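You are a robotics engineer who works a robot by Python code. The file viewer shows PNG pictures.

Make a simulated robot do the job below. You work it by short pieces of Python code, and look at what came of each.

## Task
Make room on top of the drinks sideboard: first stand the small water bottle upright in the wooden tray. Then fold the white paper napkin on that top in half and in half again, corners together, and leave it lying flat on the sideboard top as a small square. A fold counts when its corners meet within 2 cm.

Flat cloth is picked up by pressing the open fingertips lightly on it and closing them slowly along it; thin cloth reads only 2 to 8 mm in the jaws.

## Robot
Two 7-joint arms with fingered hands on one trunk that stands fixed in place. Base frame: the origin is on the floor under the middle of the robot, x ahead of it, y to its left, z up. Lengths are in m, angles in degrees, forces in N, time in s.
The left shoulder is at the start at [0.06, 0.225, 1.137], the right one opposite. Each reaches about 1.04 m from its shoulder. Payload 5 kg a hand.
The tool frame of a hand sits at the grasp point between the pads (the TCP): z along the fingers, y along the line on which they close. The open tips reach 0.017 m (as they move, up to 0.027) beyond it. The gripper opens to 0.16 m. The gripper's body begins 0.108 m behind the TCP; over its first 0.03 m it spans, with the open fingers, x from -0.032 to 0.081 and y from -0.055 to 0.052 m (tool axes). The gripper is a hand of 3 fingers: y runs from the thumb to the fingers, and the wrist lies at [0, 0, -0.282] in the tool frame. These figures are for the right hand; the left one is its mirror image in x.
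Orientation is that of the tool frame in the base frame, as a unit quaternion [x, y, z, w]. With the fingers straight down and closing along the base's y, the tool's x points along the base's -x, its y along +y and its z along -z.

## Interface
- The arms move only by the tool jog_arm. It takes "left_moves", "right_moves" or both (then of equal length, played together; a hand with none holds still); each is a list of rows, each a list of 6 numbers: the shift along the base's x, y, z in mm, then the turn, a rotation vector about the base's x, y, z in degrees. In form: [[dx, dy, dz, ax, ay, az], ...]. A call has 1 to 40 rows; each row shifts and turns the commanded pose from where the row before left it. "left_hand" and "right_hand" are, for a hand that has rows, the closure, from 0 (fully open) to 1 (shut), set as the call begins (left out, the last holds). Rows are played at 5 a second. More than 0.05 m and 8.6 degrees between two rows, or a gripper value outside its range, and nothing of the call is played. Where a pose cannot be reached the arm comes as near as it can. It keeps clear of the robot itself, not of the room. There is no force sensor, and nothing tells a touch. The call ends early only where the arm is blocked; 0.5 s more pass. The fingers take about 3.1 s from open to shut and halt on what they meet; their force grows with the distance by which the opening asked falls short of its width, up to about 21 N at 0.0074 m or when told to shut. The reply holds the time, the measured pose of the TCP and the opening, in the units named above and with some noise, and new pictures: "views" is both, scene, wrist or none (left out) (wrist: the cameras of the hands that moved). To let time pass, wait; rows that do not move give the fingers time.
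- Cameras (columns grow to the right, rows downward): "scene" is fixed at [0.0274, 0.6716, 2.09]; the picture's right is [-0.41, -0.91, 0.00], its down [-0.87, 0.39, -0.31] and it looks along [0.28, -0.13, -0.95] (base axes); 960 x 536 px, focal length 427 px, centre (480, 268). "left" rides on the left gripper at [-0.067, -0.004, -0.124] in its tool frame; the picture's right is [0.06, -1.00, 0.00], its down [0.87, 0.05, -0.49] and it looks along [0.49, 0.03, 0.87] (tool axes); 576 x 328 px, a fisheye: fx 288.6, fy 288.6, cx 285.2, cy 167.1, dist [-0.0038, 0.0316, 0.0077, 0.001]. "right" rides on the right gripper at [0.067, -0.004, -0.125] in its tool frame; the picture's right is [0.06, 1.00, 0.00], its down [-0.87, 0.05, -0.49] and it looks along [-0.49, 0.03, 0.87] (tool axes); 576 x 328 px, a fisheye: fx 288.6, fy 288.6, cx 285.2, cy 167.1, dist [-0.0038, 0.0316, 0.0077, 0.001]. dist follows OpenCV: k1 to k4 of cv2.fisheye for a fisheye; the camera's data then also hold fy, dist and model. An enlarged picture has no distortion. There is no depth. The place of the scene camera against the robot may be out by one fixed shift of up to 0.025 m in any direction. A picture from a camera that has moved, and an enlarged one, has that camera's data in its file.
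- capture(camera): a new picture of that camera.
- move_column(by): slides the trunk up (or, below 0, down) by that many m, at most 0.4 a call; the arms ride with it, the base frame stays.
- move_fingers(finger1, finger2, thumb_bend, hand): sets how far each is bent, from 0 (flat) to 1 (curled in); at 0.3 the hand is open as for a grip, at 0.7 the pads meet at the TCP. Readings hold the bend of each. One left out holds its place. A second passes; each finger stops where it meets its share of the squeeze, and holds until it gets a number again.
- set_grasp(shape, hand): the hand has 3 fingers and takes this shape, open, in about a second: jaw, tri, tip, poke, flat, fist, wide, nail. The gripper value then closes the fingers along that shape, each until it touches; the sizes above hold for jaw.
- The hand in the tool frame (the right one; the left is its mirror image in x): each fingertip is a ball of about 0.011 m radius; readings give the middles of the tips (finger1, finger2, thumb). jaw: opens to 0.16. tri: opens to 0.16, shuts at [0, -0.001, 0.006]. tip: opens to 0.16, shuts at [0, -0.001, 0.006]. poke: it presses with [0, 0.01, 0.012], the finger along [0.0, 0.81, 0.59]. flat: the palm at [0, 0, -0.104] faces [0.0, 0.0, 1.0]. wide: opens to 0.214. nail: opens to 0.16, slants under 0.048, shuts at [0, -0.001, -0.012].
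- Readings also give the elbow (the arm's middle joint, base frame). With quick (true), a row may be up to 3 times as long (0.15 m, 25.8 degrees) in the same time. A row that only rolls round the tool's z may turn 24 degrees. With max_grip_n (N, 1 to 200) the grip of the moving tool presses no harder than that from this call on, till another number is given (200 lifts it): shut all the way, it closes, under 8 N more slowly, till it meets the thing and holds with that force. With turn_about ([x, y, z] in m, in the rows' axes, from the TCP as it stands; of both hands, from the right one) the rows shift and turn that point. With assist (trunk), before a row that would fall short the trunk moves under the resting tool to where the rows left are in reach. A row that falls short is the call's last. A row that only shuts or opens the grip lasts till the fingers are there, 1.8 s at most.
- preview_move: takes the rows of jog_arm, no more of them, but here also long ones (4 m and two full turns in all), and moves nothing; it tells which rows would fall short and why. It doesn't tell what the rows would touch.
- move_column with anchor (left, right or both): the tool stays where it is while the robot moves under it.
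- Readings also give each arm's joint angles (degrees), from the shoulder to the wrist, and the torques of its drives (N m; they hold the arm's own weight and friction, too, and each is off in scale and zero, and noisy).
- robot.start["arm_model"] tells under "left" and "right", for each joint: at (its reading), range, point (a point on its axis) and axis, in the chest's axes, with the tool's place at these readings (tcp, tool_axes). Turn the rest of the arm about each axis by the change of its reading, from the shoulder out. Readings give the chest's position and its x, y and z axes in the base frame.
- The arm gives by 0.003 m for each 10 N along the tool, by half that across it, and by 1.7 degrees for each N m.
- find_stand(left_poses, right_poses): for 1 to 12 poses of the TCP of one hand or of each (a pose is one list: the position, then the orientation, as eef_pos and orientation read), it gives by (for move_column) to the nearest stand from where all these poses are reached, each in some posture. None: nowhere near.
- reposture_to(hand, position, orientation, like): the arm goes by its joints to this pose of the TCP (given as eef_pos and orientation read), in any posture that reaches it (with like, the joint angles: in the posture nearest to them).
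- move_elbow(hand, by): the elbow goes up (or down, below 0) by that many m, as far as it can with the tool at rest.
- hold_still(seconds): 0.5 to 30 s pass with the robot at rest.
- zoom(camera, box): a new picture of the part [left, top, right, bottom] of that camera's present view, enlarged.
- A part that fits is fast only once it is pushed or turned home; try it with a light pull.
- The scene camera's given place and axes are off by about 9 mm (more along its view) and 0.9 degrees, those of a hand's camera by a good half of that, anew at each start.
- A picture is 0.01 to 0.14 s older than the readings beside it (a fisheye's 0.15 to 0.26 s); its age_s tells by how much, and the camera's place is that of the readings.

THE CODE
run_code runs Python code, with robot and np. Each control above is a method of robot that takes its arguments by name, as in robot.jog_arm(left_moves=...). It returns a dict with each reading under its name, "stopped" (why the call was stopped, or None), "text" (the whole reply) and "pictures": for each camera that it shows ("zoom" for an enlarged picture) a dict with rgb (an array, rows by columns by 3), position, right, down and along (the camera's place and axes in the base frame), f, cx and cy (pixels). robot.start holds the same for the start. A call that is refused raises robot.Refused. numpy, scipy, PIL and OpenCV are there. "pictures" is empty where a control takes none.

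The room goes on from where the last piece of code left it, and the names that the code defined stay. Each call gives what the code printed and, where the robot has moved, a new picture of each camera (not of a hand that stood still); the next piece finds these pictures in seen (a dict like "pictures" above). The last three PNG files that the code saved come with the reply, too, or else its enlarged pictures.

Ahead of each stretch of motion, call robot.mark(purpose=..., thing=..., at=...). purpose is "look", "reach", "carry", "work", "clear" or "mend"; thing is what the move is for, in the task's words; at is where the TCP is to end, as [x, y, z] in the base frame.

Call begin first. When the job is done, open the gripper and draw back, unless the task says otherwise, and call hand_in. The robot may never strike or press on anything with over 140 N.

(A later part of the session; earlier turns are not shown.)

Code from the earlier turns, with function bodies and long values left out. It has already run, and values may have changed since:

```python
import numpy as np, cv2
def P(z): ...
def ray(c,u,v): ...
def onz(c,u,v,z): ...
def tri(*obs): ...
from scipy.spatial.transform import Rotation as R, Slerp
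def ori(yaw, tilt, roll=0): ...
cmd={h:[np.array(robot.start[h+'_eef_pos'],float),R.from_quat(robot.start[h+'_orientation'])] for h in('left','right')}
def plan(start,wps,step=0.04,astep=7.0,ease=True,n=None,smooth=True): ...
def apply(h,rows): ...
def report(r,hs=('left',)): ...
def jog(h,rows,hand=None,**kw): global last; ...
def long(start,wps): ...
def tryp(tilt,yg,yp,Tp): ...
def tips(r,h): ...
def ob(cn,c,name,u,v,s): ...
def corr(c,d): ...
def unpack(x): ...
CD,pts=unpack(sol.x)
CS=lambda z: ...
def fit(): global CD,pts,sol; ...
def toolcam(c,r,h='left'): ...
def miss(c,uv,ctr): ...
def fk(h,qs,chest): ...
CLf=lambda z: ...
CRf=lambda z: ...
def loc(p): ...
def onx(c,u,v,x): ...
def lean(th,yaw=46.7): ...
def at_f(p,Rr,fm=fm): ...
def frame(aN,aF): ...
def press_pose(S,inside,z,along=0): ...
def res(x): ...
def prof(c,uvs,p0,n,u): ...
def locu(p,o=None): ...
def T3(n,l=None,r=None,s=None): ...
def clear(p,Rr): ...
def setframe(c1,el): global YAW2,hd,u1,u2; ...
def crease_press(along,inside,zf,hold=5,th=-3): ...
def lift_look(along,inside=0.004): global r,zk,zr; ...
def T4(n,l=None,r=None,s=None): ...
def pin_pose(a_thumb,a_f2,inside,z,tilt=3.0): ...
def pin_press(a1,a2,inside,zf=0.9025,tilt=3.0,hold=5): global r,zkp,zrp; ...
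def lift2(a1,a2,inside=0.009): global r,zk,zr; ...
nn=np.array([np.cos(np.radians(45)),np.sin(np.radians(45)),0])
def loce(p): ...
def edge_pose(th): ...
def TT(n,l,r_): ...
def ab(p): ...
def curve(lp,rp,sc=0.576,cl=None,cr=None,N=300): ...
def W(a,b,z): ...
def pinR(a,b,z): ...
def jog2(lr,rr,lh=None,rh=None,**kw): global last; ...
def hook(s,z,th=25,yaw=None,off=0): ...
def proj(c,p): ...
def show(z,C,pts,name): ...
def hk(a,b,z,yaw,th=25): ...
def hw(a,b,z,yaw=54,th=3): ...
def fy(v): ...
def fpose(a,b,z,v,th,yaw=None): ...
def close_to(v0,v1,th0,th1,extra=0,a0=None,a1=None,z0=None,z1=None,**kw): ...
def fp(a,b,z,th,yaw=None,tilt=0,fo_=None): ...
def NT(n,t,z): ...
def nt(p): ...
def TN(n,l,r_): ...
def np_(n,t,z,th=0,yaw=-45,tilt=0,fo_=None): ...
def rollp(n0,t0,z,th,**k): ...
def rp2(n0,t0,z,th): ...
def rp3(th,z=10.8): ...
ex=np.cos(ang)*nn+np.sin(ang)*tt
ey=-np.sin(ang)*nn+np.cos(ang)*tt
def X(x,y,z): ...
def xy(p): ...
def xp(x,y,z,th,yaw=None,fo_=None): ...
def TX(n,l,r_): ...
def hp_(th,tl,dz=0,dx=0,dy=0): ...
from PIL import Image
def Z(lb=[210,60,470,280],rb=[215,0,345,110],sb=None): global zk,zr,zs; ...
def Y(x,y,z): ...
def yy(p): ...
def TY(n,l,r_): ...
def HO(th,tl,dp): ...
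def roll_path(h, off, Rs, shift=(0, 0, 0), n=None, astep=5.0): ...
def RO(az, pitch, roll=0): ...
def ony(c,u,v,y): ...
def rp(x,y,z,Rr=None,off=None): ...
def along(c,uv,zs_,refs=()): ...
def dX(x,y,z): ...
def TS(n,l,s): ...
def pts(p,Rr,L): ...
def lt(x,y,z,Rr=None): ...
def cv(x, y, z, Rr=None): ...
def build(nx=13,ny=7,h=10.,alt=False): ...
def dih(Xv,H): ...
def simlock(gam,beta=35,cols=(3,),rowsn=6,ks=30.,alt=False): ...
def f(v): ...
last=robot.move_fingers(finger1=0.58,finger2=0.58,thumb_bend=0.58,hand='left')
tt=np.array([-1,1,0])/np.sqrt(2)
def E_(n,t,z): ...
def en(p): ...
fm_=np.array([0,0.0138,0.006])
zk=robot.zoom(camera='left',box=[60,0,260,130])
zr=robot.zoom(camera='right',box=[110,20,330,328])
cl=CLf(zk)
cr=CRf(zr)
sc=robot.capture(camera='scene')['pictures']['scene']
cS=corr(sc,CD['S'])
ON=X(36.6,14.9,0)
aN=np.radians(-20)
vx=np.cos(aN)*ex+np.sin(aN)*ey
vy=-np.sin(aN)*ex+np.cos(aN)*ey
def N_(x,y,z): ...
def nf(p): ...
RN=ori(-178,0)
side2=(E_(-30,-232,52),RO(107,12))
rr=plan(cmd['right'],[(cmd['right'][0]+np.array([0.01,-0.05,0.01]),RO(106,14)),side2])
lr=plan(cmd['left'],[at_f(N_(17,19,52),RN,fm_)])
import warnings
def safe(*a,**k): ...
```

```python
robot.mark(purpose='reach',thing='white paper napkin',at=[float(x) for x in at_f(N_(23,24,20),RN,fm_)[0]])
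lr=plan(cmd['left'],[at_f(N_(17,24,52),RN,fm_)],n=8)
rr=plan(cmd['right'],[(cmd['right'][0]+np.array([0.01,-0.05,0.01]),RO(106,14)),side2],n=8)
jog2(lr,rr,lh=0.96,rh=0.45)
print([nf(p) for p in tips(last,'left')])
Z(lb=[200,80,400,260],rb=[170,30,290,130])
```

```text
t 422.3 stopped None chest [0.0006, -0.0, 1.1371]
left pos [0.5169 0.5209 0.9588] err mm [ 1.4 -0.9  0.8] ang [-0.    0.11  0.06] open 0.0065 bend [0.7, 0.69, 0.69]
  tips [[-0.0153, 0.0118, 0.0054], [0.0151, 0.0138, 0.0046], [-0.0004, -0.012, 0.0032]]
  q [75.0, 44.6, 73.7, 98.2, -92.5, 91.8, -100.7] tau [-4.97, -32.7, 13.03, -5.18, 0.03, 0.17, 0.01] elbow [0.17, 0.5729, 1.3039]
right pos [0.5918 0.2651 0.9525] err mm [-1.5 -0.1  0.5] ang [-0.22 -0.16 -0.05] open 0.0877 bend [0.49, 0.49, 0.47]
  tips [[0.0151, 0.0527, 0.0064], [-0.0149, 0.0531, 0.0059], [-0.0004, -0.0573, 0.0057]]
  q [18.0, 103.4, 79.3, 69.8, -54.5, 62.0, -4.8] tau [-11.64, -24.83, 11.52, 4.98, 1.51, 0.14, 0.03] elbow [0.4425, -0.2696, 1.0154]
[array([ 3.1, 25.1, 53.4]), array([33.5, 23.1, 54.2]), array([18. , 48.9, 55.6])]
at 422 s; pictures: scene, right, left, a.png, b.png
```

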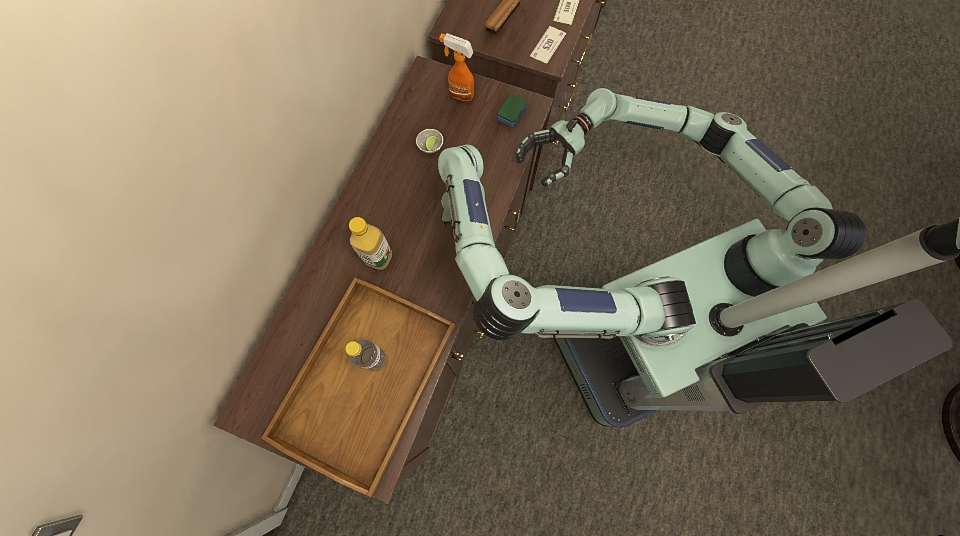

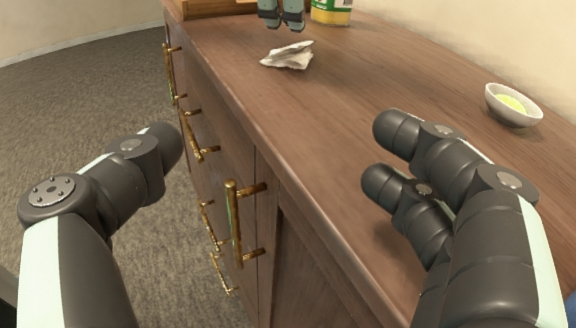

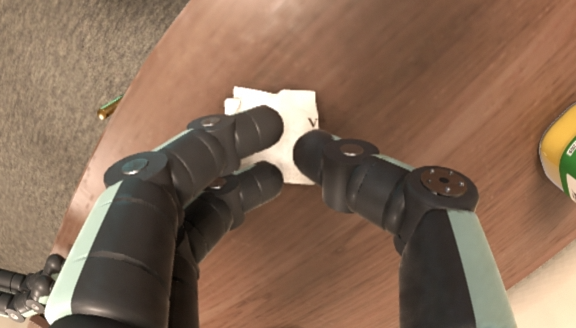

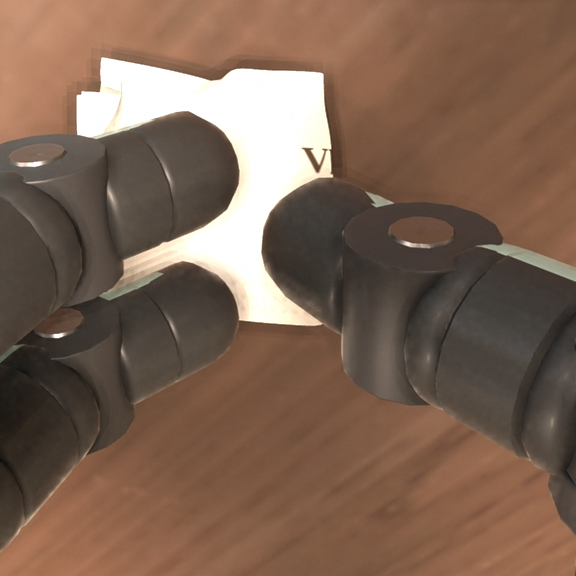

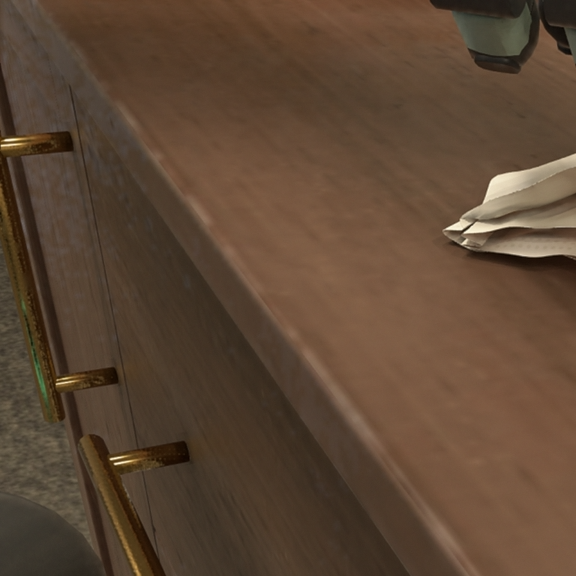

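```python
cl=CLf(zk)
print([nf(onz(cl,*uv,z)) for uv,z in [((102,57),0.904),((77,92),0.906),((323,72),0.903),((331,175),0.912)]])
rows=plan(cmd['left'],[at_f(N_(17,24.5,34),RN,fm_),at_f(N_(20.5,24.5,17.5),RN,fm_)],step=0.007)
jog('left',rows)
print([nf(p) for p in tips(last,'left')])
Z(lb=[200,80,400,260],rb=[245,25,335,90])
```

```text
[array([-6.7,  7. ,  4. ]), array([0.5, 0.5, 6. ]), array([ 0. , 57.7,  3. ]), array([22.1, 58.6, 12. ])]
t 424.0 stopped None chest [0.0004, 0.0001, 1.1371]
left pos [0.519  0.5222 0.9263] err mm [ 0.1 -0.2  2.8] ang [-0.    0.11  0.18] open 0.0056 bend [0.69, 0.68, 0.69]
  tips [[-0.0155, 0.0128, 0.006], [0.0148, 0.0138, 0.0066], [-0.0009, -0.0142, 0.0049]]
  q [74.2, 47.0, 71.1, 99.0, -94.0, 88.8, -98.2] tau [-5.13, -33.57, 13.3, -4.59, 0.0, 0.03, 0.03] elbow [0.1772, 0.5785, 1.2861]
[array([ 5.1, 25.3, 20.3]), array([35.4, 24.4, 19.7]), array([19.6, 52.3, 21.4])]
at 424 s; pictures: scene, left, a.png, b.png
```

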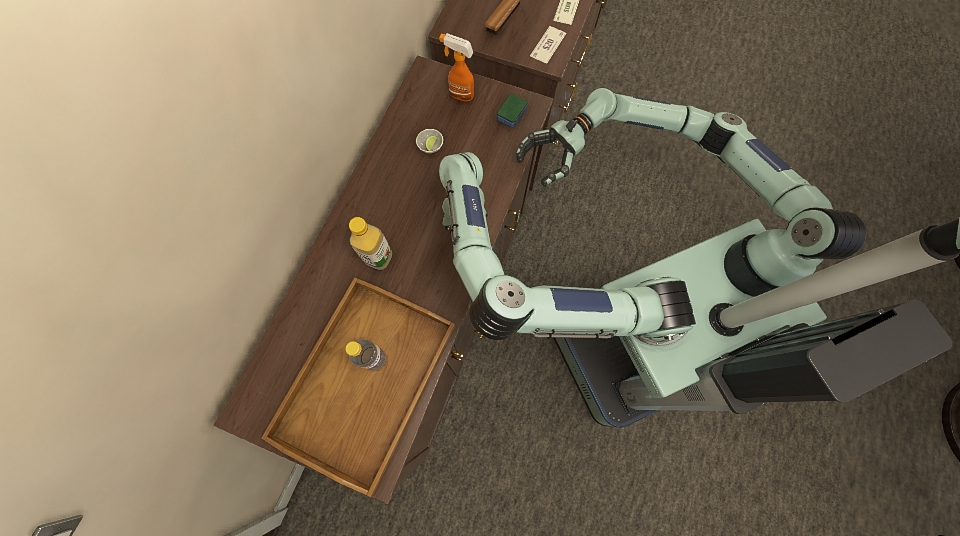

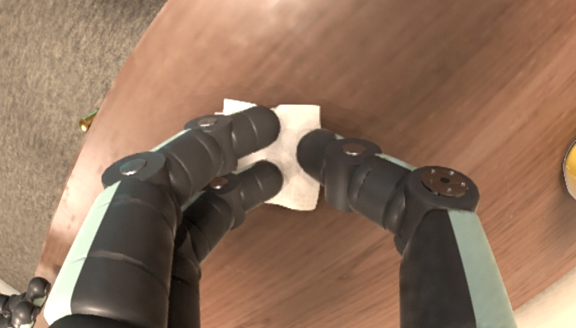

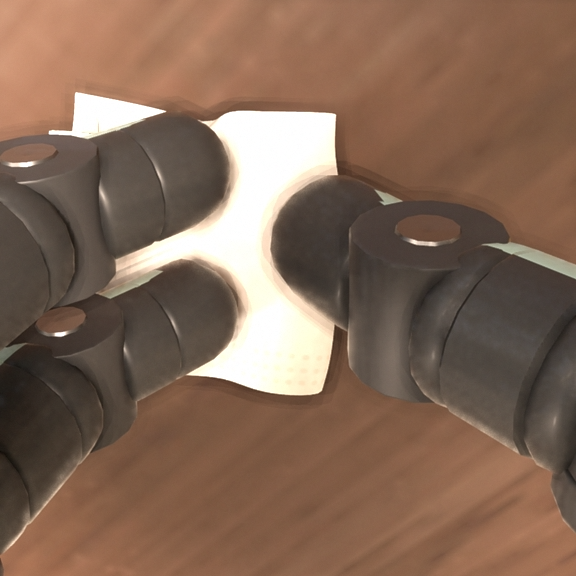

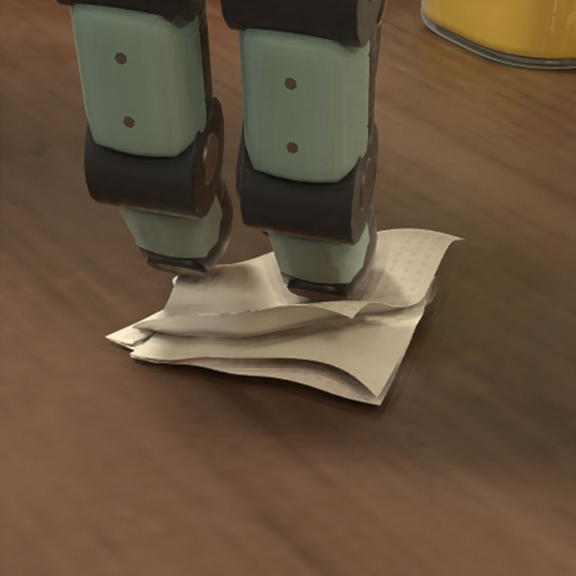

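```python
ft=np.array(last['left_fingertips']);thO=np.array([0,-0.0142,0.005])
RE=lambda th: R.from_rotvec(np.radians(th)*-tt)*ori(-225,0)   # th>0: fingers (outside) go down
print(RE(30).apply([0,1,0]).round(2),RE(30).apply([0,0,1]).round(2))
p0,Rl=cmd['left'];c0=p0+Rl.apply(thO);print(en(c0),[en(p) for p in tips(last,'left')])
zt=(c0[2]-0.9)*1000-1.0
wps=[at_f(E_(85,-40,zt),ori(-205,0),thO),at_f(E_(62,-72,zt),ori(-225,0),thO)]
rows=plan(cmd['left'],wps,step=0.01,astep=4.5)
more=plan(wps[-1],[at_f(E_(29,-80,zt),RE(0),thO),at_f(E_(20,-80,14),RE(46),thO)],astep=8,ease=False,smooth=False)
print(len(rows),len(more));print(robot.preview_move(left_moves=rows+more)['text']);print(robot.start['arm_model']['left']['range'])
```

```text
[-0.61 -0.61 -0.5 ] [ 0.35  0.35 -0.87]
[109.   12.8  18.5] [array([79.2,  3.4, 20.3]), array([100.7, -17.9,  19.7]), array([108.2,  13.3,  21.4])]
13 7
every row is in reach
left fingertips at the last pose, as now bent (base frame): [[0.498, 0.405, 0.896], [0.519, 0.384, 0.894], [0.522, 0.408, 0.917]]
[[-129.0, 129.0], [-84.0, 118.0], [-147.0, 147.0], [2.0, 147.0], [-164.0, 164.0], [-164.0, 164.0], [-172.0, 172.0]]
at 424 s; pictures: scene
```

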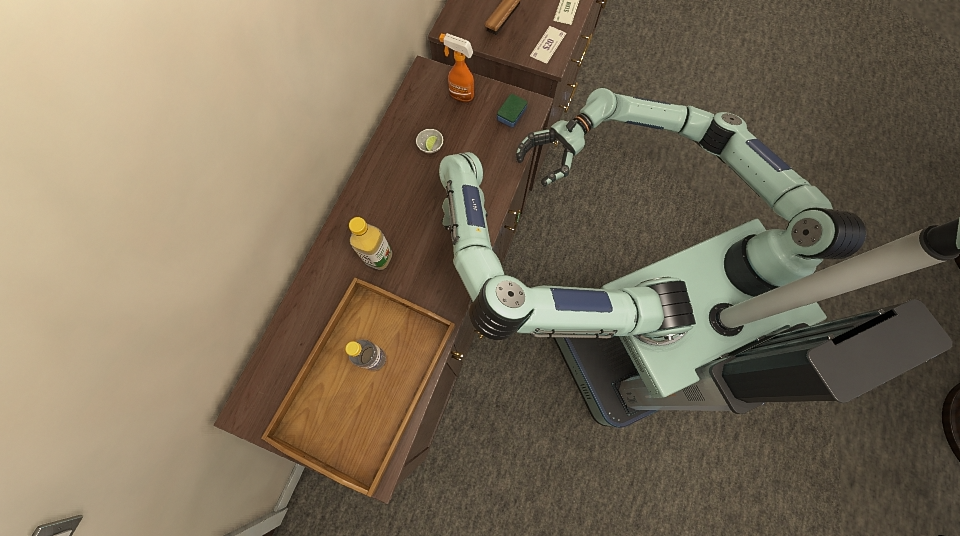

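```python
robot.mark(purpose='work',thing='white paper napkin',at=[float(x) for x in at_f(E_(29,-80,zt),RE(0),thO)[0]])
jog('left',rows)
print([en(p) for p in tips(last,'left')])
Z(lb=[190,80,390,260],rb=[250,50,350,125])
```

```text
t 427.1 stopped None chest [0.0007, 0.0002, 1.1385]
left pos [0.5363 0.4329 0.9264] err mm [ 1.2 -0.4  3.9] ang [ 0.17 -0.19  0.18] open 0.0053 bend [0.68, 0.68, 0.69]
  tips [[-0.0147, 0.0141, 0.0072], [0.0148, 0.0138, 0.0066], [-0.0009, -0.0142, 0.0049]]
  q [66.4, 47.8, 70.2, 104.9, -95.4, 88.1, -132.1] tau [-5.27, -32.17, 13.26, -4.49, 0.12, 0.16, 0.01] elbow [0.2149, 0.5635, 1.2944]
[array([ 34.2, -58.5,  19.1]), array([ 34.6, -88. ,  19.7]), array([ 62.5, -72.2,  21.6])]
at 427 s; pictures: scene, left, a.png, b.png
```

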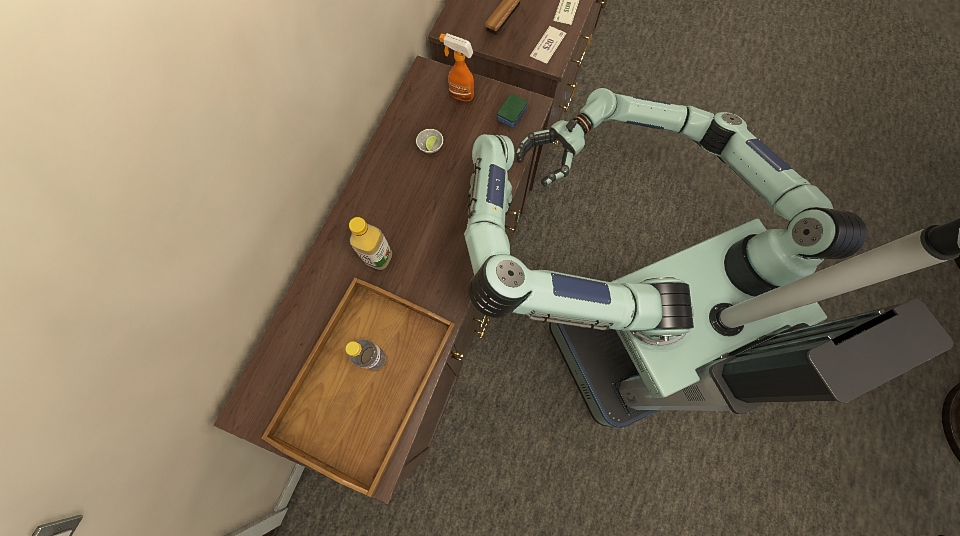

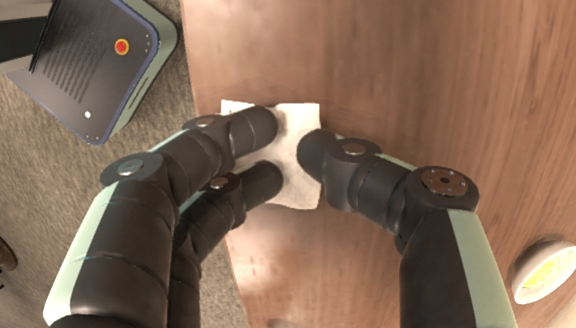

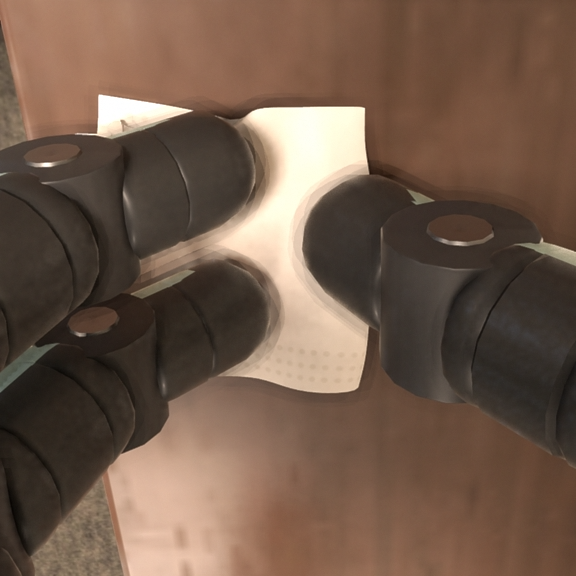

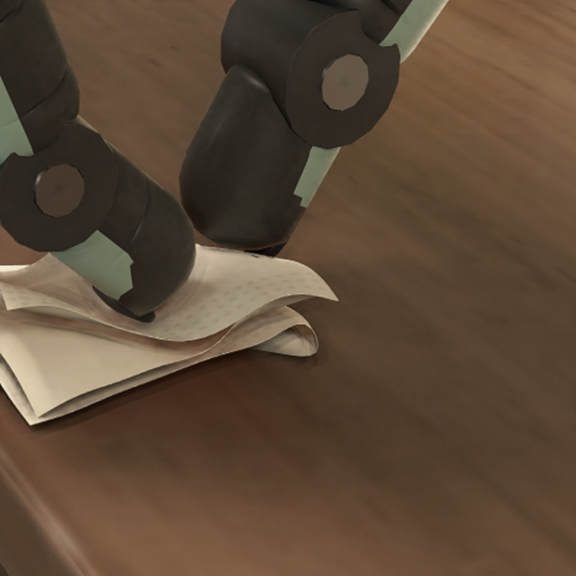

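```python
cl=CLf(zk)
print('tab',en(onz(cl,99,95,0.904)),'MF',en(onz(cl,365,107,0.903)),'fold edge',en(onz(cl,368,175,0.908)),en(onz(cl,368,335,0.915)),'NF',en(onz(cl,358,390,0.918)))
print('edge',[en(onz(cl,*uv,0.9)) for uv in [(0,20),(25,135),(104,475),(123,570)]])
zr=robot.zoom(camera='right',box=[230,60,320,130]);Image.fromarray(P(zr)['rgb']).save('b.png')
```

```text
tab [ 14.6 -47.5   4. ] MF [ 64.7 -53.1   3. ] fold edge [ 64.7 -65.    8. ] [ 64.  -97.3  15. ] NF [  61.6 -109.    18. ]
edge [array([ -2.2, -33.7,   0. ]), array([ -2.3, -55.7,   0. ]), array([  -1.6, -146.1,    0. ]), array([  -2.2, -181.5,    0. ])]
at 427 s; pictures: b.png
```

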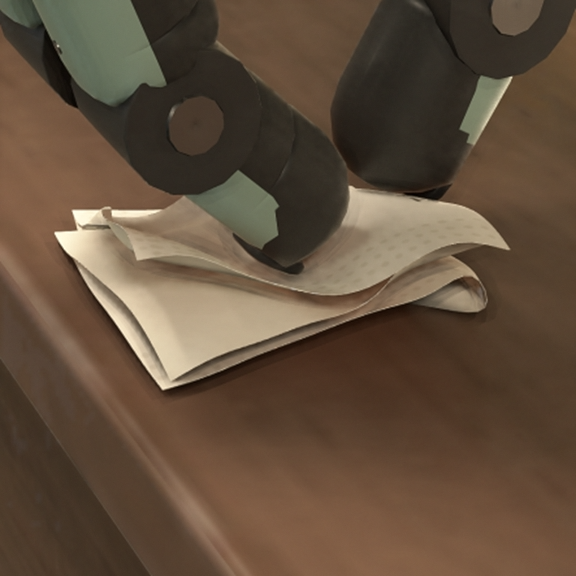

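```python
last=robot.move_fingers(thumb_bend=0.712,hand='left');print(last['left_fingertips'])
thO=np.array(last['left_fingertips'][2]);p0,Rl=cmd['left'];c0=p0+Rl.apply(thO);e0=en(c0);print(e0,[en(p) for p in tips(last,'left')])
w1=(p0+E_(-33,-8,0)-E_(0,0,0),Rl)
rows=plan(cmd['left'],[w1],step=0.006)
jog('left',rows)
print([en(p) for p in tips(last,'left')])
Z(lb=[190,80,390,260],rb=[195,65,285,135])
cl=CLf(zk)
```

```text
[[-0.0147, 0.0141, 0.0072], [0.0148, 0.0138, 0.0066], [-0.0001, -0.0097, 0.0033]]
[ 57.5 -71.9  19.2] [array([ 34.3, -58.4,  18.9]), array([ 34.8, -87.9,  19.5]), array([ 58.2, -72.8,  22.9])]
t 430.1 stopped None chest [-0.0002, -0.0006, 1.1372]
left pos [0.5176 0.4032 0.9242] err mm [ 0.1 -1.1  1.7] ang [ 0.17 -0.19  0.23] open 0.0133 bend [0.69, 0.68, 0.7]
  tips [[-0.0155, 0.0131, 0.0057], [0.0148, 0.0138, 0.0066], [-0.0001, -0.0097, 0.0033]]
  q [67.1, 47.3, 72.1, 110.7, -95.9, 87.3, -126.2] tau [-5.1, -30.18, 12.54, -3.88, 0.24, 0.29, -0.02] elbow [0.2139, 0.5616, 1.2929]
[array([  1. , -65.4,  18.4]), array([  0.4, -95.7,  17.5]), array([ 23.8, -80.8,  20.9])]
at 430 s; pictures: scene, left, a.png, b.png
```

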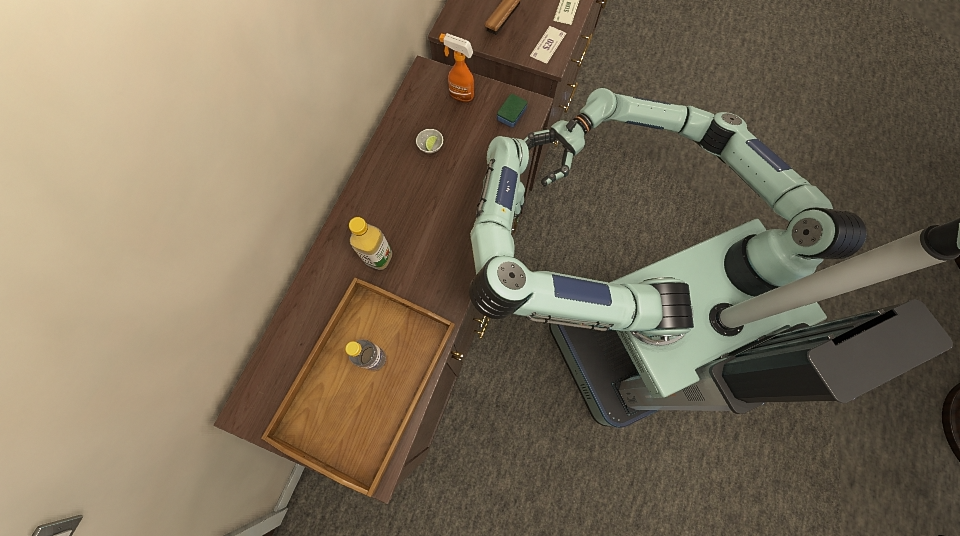

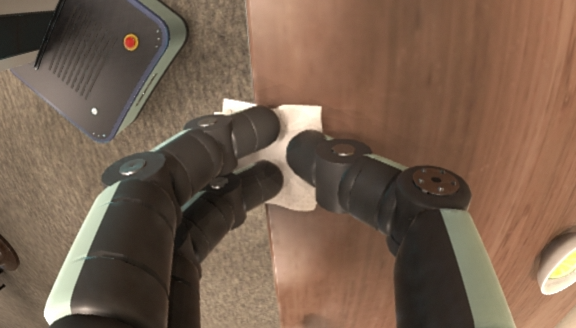

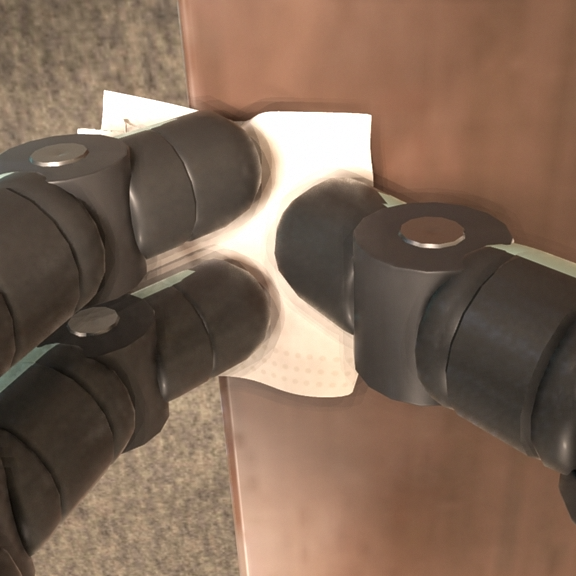

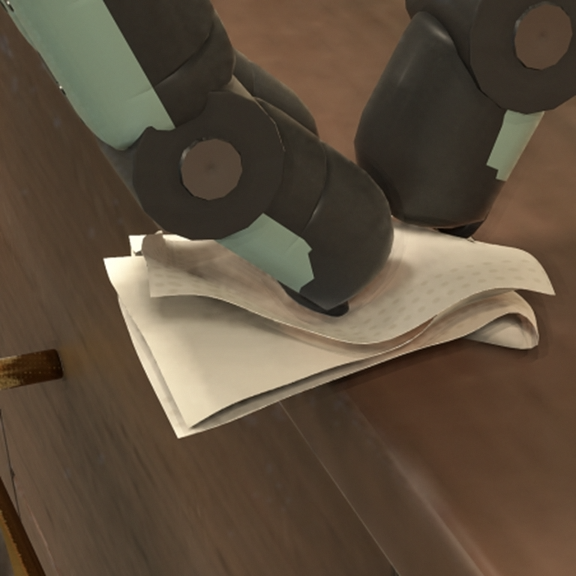

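```python
cl=CLf(zk);print('tab',en(onz(cl,104,91,0.904)),'MF',en(onz(cl,371,114,0.903)),'edge',[en(onz(cl,*uv,0.9)) for uv in [(179,20),(190,105),(220,385),(238,570)]])
tau0=np.array(last['left_joint torques'])
rows=roll_path('left',fm_,[RE(-14)],astep=4)
jog('left',rows)
print([en(p) for p in tips(last,'left')],(np.array(last['left_joint torques'])-tau0).round(2))
last=robot.move_fingers(finger1=0.617,finger2=0.617,hand='left');report(last)
print([en(p) for p in tips(last,'left')])
Z(lb=[190,80,390,260],rb=[190,60,290,140])
```

```text
tab [-17.  -53.8   4. ] MF [ 33.  -61.6   3. ] edge [array([ -2. , -42.6,   0. ]), array([ -1.7, -58.6,   0. ]), array([  -2.1, -126.2,    0. ]), array([  -3., -190.,    0.])]
t 431.8 stopped None chest [-0.0002, -0.0006, 1.1372]
left pos [0.5215 0.4066 0.9213] err mm [ 1.4 -0.4  2.3] ang [ 0.03 -0.45  0.17] open 0.0131 bend [0.68, 0.68, 0.7]
  tips [[-0.0151, 0.0139, 0.0064], [0.0148, 0.0138, 0.0066], [-0.0001, -0.009, 0.0035]]
  q [63.4, 51.2, 67.9, 97.1, -86.8, 96.6, -142.7] tau [-6.21, -32.37, 12.24, -3.75, 0.24, 0.33, 0.06] elbow [0.2362, 0.5644, 1.2689]
[array([  4.2, -66.2,  18.3]), array([  4.3, -96.1,  18.2]), array([ 27.2, -81.2,  15.8])] [-1.11 -2.19 -0.3   0.13  0.    0.04  0.08]
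t 432.7 stopped None chest [-0.0001, -0.0006, 1.1372]
left pos [0.5216 0.4066 0.9209] err mm [ 1.5 -0.4  1.9] ang [ 0.03 -0.45  0.17] open 0.0251 bend [0.61, 0.61, 0.71]
  tips [[-0.0143, 0.0278, 0.0067], [0.015, 0.0281, 0.0067], [-0.0001, -0.009, 0.0035]]
  q [63.4, 51.2, 67.9, 97.2, -86.9, 96.6, -142.6] tau [-5.95, -33.05, 13.04, -3.57, 0.4, 0.44, 0.03] elbow [0.2362, 0.5644, 1.2689]
[array([ -9.3, -67.1,  20.9]), array([ -9.5, -96.4,  21.1]), array([ 27.3, -81.2,  15.4])]
at 433 s; pictures: scene, left, a.png, b.png
```

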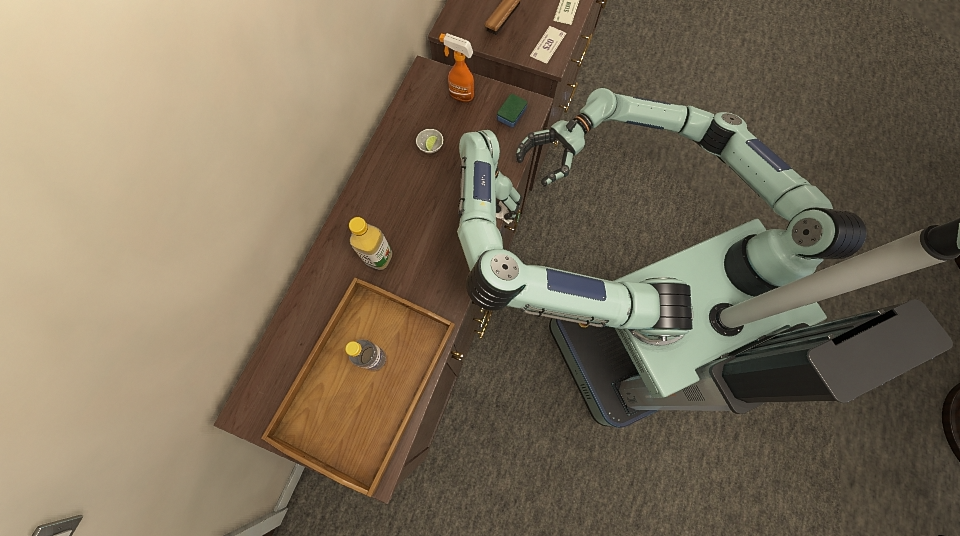

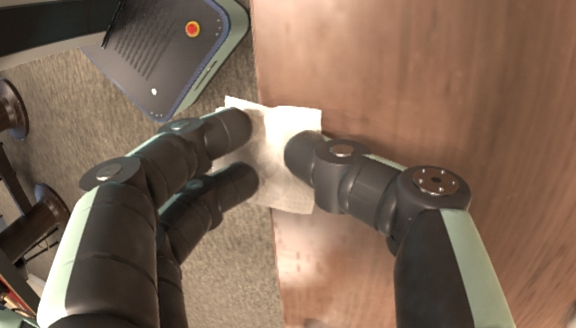

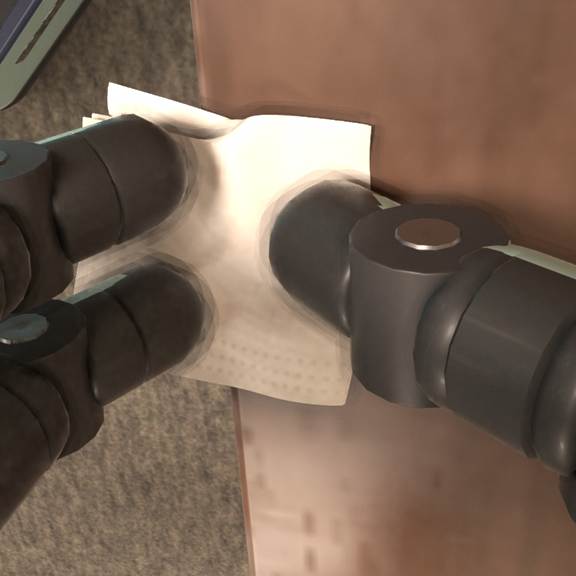

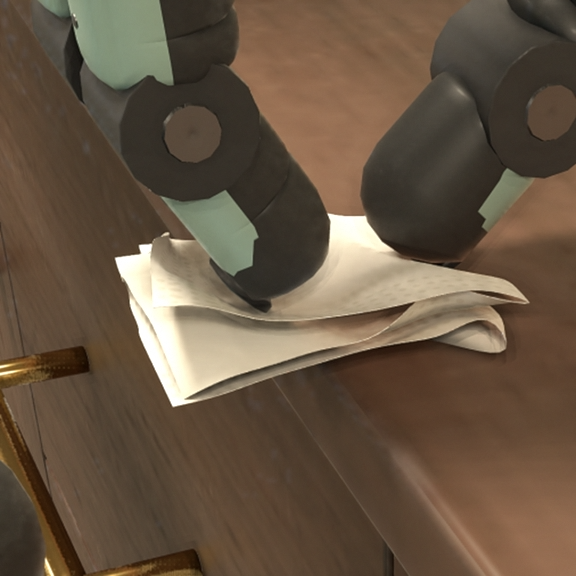

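```python
cl=CLf(zk);print('tab',en(onz(cl,109,83,0.905)),'inner',en(onz(cl,83,118,0.906)),'MF',en(onz(cl,371,125,0.903)))
thO=np.array(last['left_fingertips'][2])
rows=roll_path('left',thO,[RE(2)],shift=list(-2*nn+np.array([0,0,-1.7])),astep=4)
jog('left',rows)
print([en(p) for p in tips(last,'left')])
last=robot.move_fingers(finger1=0.594,finger2=0.594,hand='left');report(last)
print([en(p) for p in tips(last,'left')])
Z(lb=[190,80,390,260],rb=[190,60,290,140])
```

```text
tab [-17.9 -53.1   5. ] inner [-24.2 -59.8   6. ] MF [ 31.9 -60.9   3. ]
t 434.3 stopped None chest [-0.0001, -0.0006, 1.1375]
left pos [0.5158 0.4028 0.9183] err mm [0.2 0.3 3.4] ang [-0.16 -0.35  0.22] open 0.0256 bend [0.61, 0.61, 0.71]
  tips [[-0.0143, 0.0278, 0.0067], [0.015, 0.0281, 0.0067], [0.0004, -0.0085, 0.0038]]
  q [67.5, 47.2, 71.9, 112.9, -97.6, 85.2, -123.2] tau [-5.04, -29.12, 12.01, -4.1, -0.05, -0.08, -0.03] elbow [0.2101, 0.5662, 1.2949]
[array([-15. , -65.8,  10.5]), array([-15.2, -95.1,  10.7]), array([ 21.2, -80.3,  14.8])]
t 435.1 stopped None chest [-0.0002, -0.0006, 1.1375]
left pos [0.516  0.403  0.9182] err mm [0.4 0.5 3.3] ang [-0.16 -0.35  0.22] open 0.028 bend [0.6, 0.6, 0.71]
  tips [[-0.0151, 0.0312, 0.0058], [0.015, 0.0308, 0.0062], [0.0004, -0.0085, 0.0038]]
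  q [67.5, 47.2, 71.8, 112.8, -97.6, 85.2, -123.2] tau [-5.17, -29.5, 12.15, -3.52, 0.08, 0.16, 0.03] elbow [0.2101, 0.5662, 1.2949]
[array([-18.2, -65. ,  11.1]), array([-17.7, -95.1,  11. ]), array([ 21.5, -80.3,  14.7])]
at 435 s; pictures: scene, left, a.png, b.png
```

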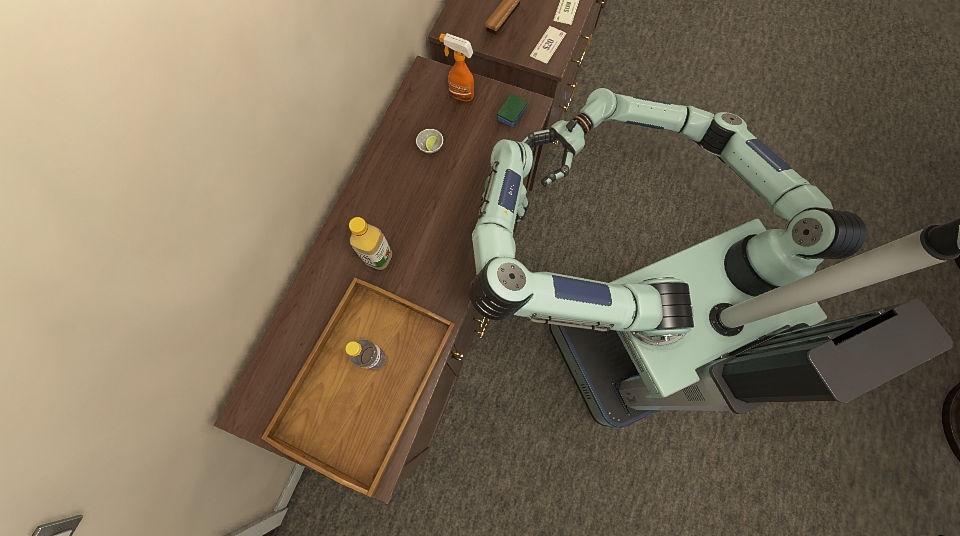

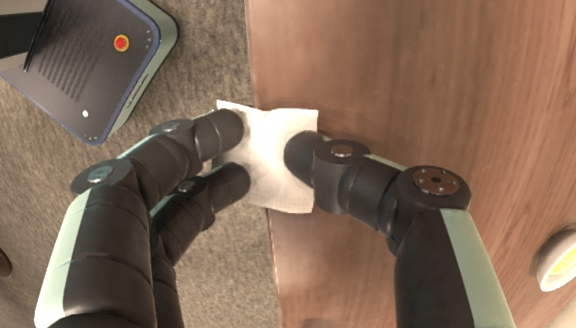

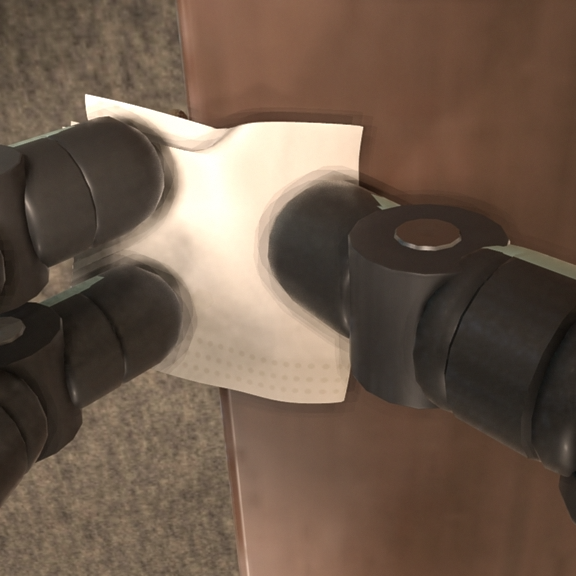

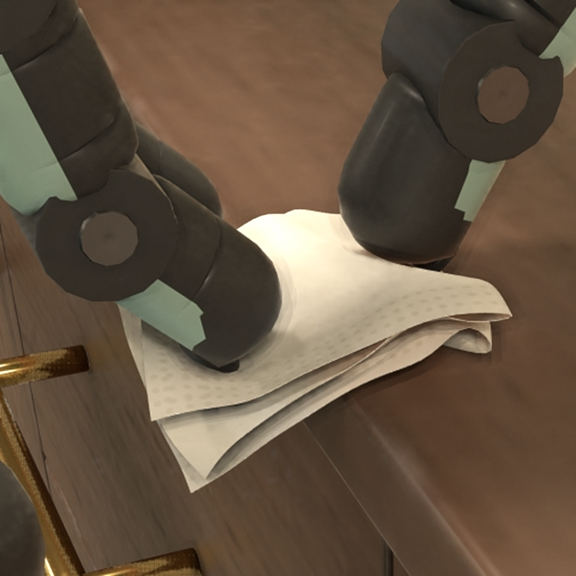

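```python
thO=np.array(last['left_fingertips'][2])
rows=roll_path('left',thO,[RE(22)],astep=4)
jog('left',rows)
print([en(p) for p in tips(last,'left')])
Z(lb=[190,80,390,260],rb=[190,60,290,140])
```

```text
t 437.6 stopped None chest [0.0011, -0.0002, 1.1355]
left pos [0.5138 0.3997 0.9135] err mm [1.4 0.4 1.8] ang [-0.2  -0.34  0.26] open 0.0293 bend [0.59, 0.59, 0.71]
  tips [[-0.0152, 0.0323, 0.0047], [0.0143, 0.0322, 0.0061], [0.0, -0.0104, 0.0037]]
  q [66.3, 42.7, 69.3, 130.0, -120.4, 80.1, -96.3] tau [-4.68, -26.27, 10.51, -3.43, -0.48, 0.0, 0.05] elbow [0.2068, 0.553, 1.3174]
[array([-19.3, -65.7,  -3.1]), array([-18.5, -95.2,  -4.2]), array([ 20. , -80.6,  14. ])]
at 438 s; pictures: scene, left, a.png, b.png
```

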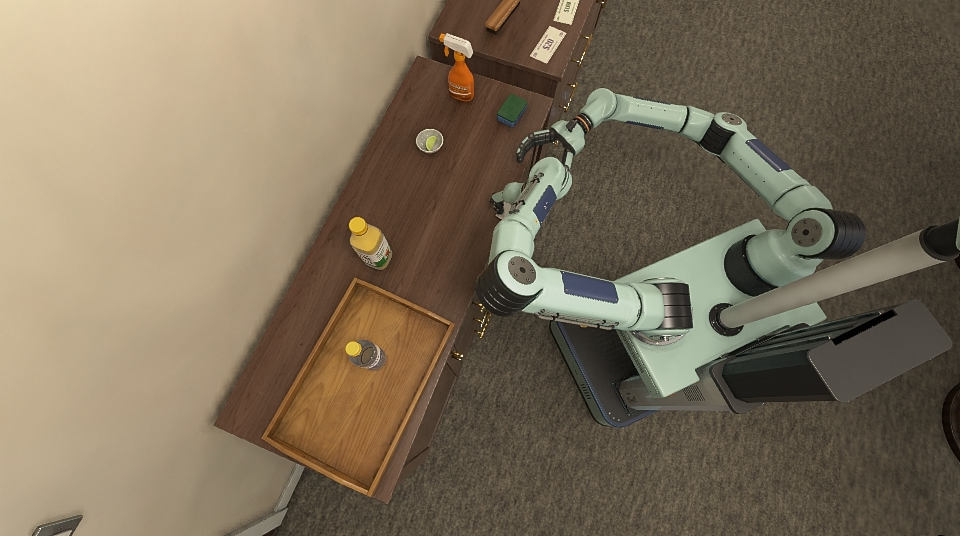

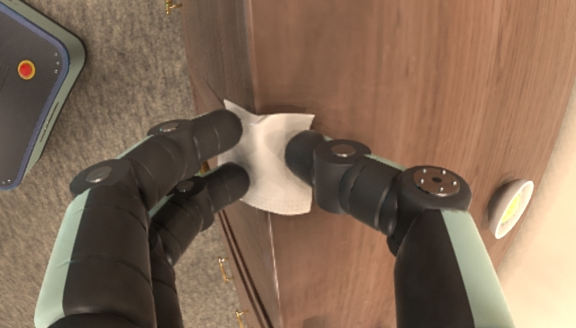

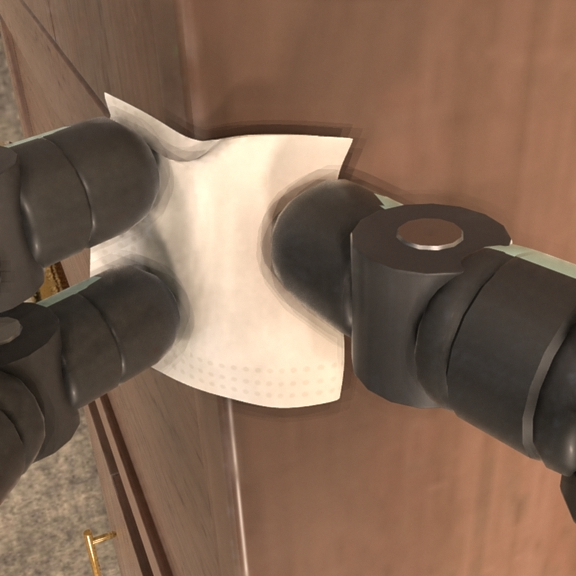

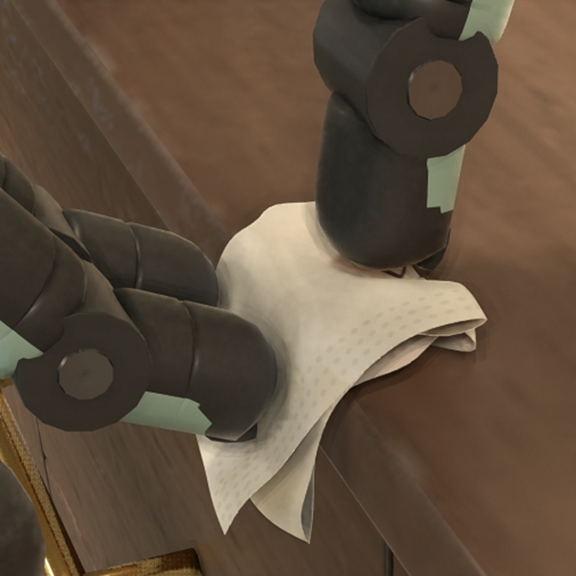

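```python
cl=CLf(zk);print('MF',en(onz(cl,351,138,0.904)),'NF',en(onz(cl,340,400,0.91)))
thO=np.array(last['left_fingertips'][2])
rows=roll_path('left',thO,[RE(37)],shift=[0,0,-1.5],astep=4)
jog('left',rows)
print([en(p) for p in tips(last,'left')])
Z(lb=[190,80,390,260],rb=[190,60,290,140])
```

```text
MF [ 25.3 -64.1   4. ] NF [  19.4 -118.8   10. ]
t 439.2 stopped None chest [-0.0007, 0.0003, 1.1375]
left pos [0.5109 0.3984 0.9094] err mm [0.1 0.8 2. ] ang [-0.17 -0.38 -0.04] open 0.0297 bend [0.59, 0.59, 0.71]
  tips [[-0.0152, 0.0323, 0.0047], [0.0143, 0.0322, 0.0061], [0.0, -0.0104, 0.0037]]
  q [59.1, 42.5, 60.0, 140.2, -144.7, 89.1, -79.1] tau [-3.94, -26.19, 8.51, -2.68, -0.52, 0.45, 0.05] elbow [0.2333, 0.5349, 1.3261]
[array([-16.9, -64.5, -14. ]), array([-16. , -94. , -14.8]), array([ 16.5, -79.5,  12.7])]
at 439 s; pictures: scene, left, a.png, b.png
```

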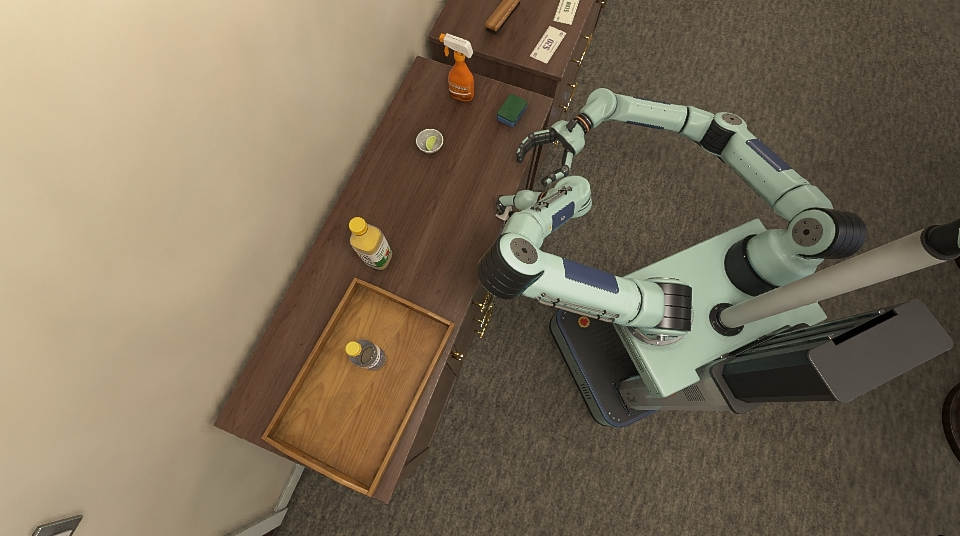

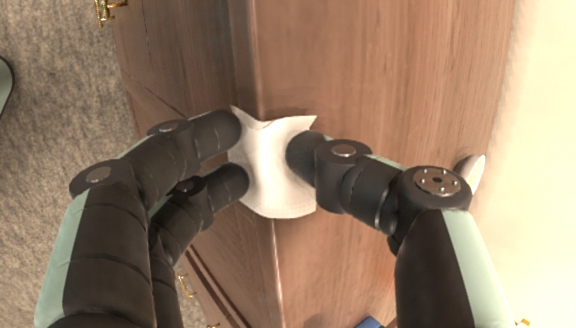

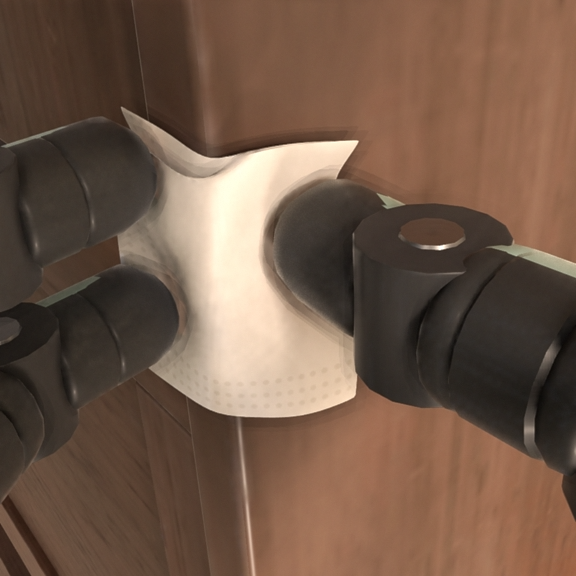

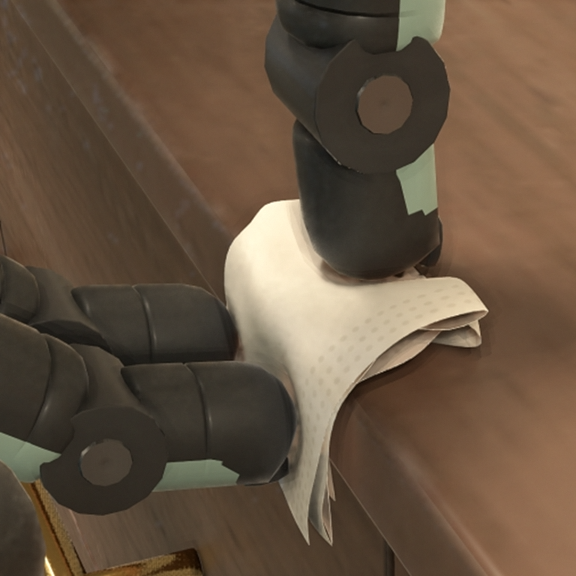

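```python
jog('left',[[0,0,-0.8,0,0,0]])
last=robot.move_fingers(finger1=0.50,finger2=0.50,hand='left');report(last)
print([en(p) for p in tips(last,'left')])
Z(lb=[180,80,380,260],rb=[185,65,285,150])
```

```text
t 439.7 stopped None chest [-0.0008, 0.0003, 1.1375]
left pos [0.5103 0.3981 0.9095] err mm [-0.5  0.5  2.9] ang [ 0.06 -0.48 -0.05] open 0.0301 bend [0.59, 0.59, 0.7]
  tips [[-0.0152, 0.0323, 0.0047], [0.0143, 0.0322, 0.0061], [0.0, -0.0104, 0.0037]]
  q [58.8, 42.5, 59.7, 140.3, -145.0, 89.4, -78.8] tau [-4.48, -24.34, 7.97, -1.97, -0.41, 0.19, 0.04] elbow [0.2373, 0.5354, 1.3252]
t 440.5 stopped None chest [-0.0008, 0.0003, 1.1374]
left pos [0.5104 0.3982 0.9094] err mm [-0.4  0.6  2.8] ang [ 0.02 -0.58 -0.08] open 0.0479 bend [0.5, 0.5, 0.7]
  tips [[-0.0146, 0.0504, 0.0065], [0.0148, 0.0497, 0.0073], [0.0, -0.0104, 0.0037]]
  q [58.8, 42.5, 59.6, 140.4, -145.2, 89.4, -78.8] tau [-4.22, -24.33, 8.32, -2.02, -0.32, 0.17, 0.04] elbow [0.2373, 0.5354, 1.3252]
[array([-30.6, -64.9, -26.5]), array([-29.6, -94.3, -26.5]), array([ 16. , -79.3,  12.8])]
at 441 s; pictures: scene, left, a.png, b.png
```

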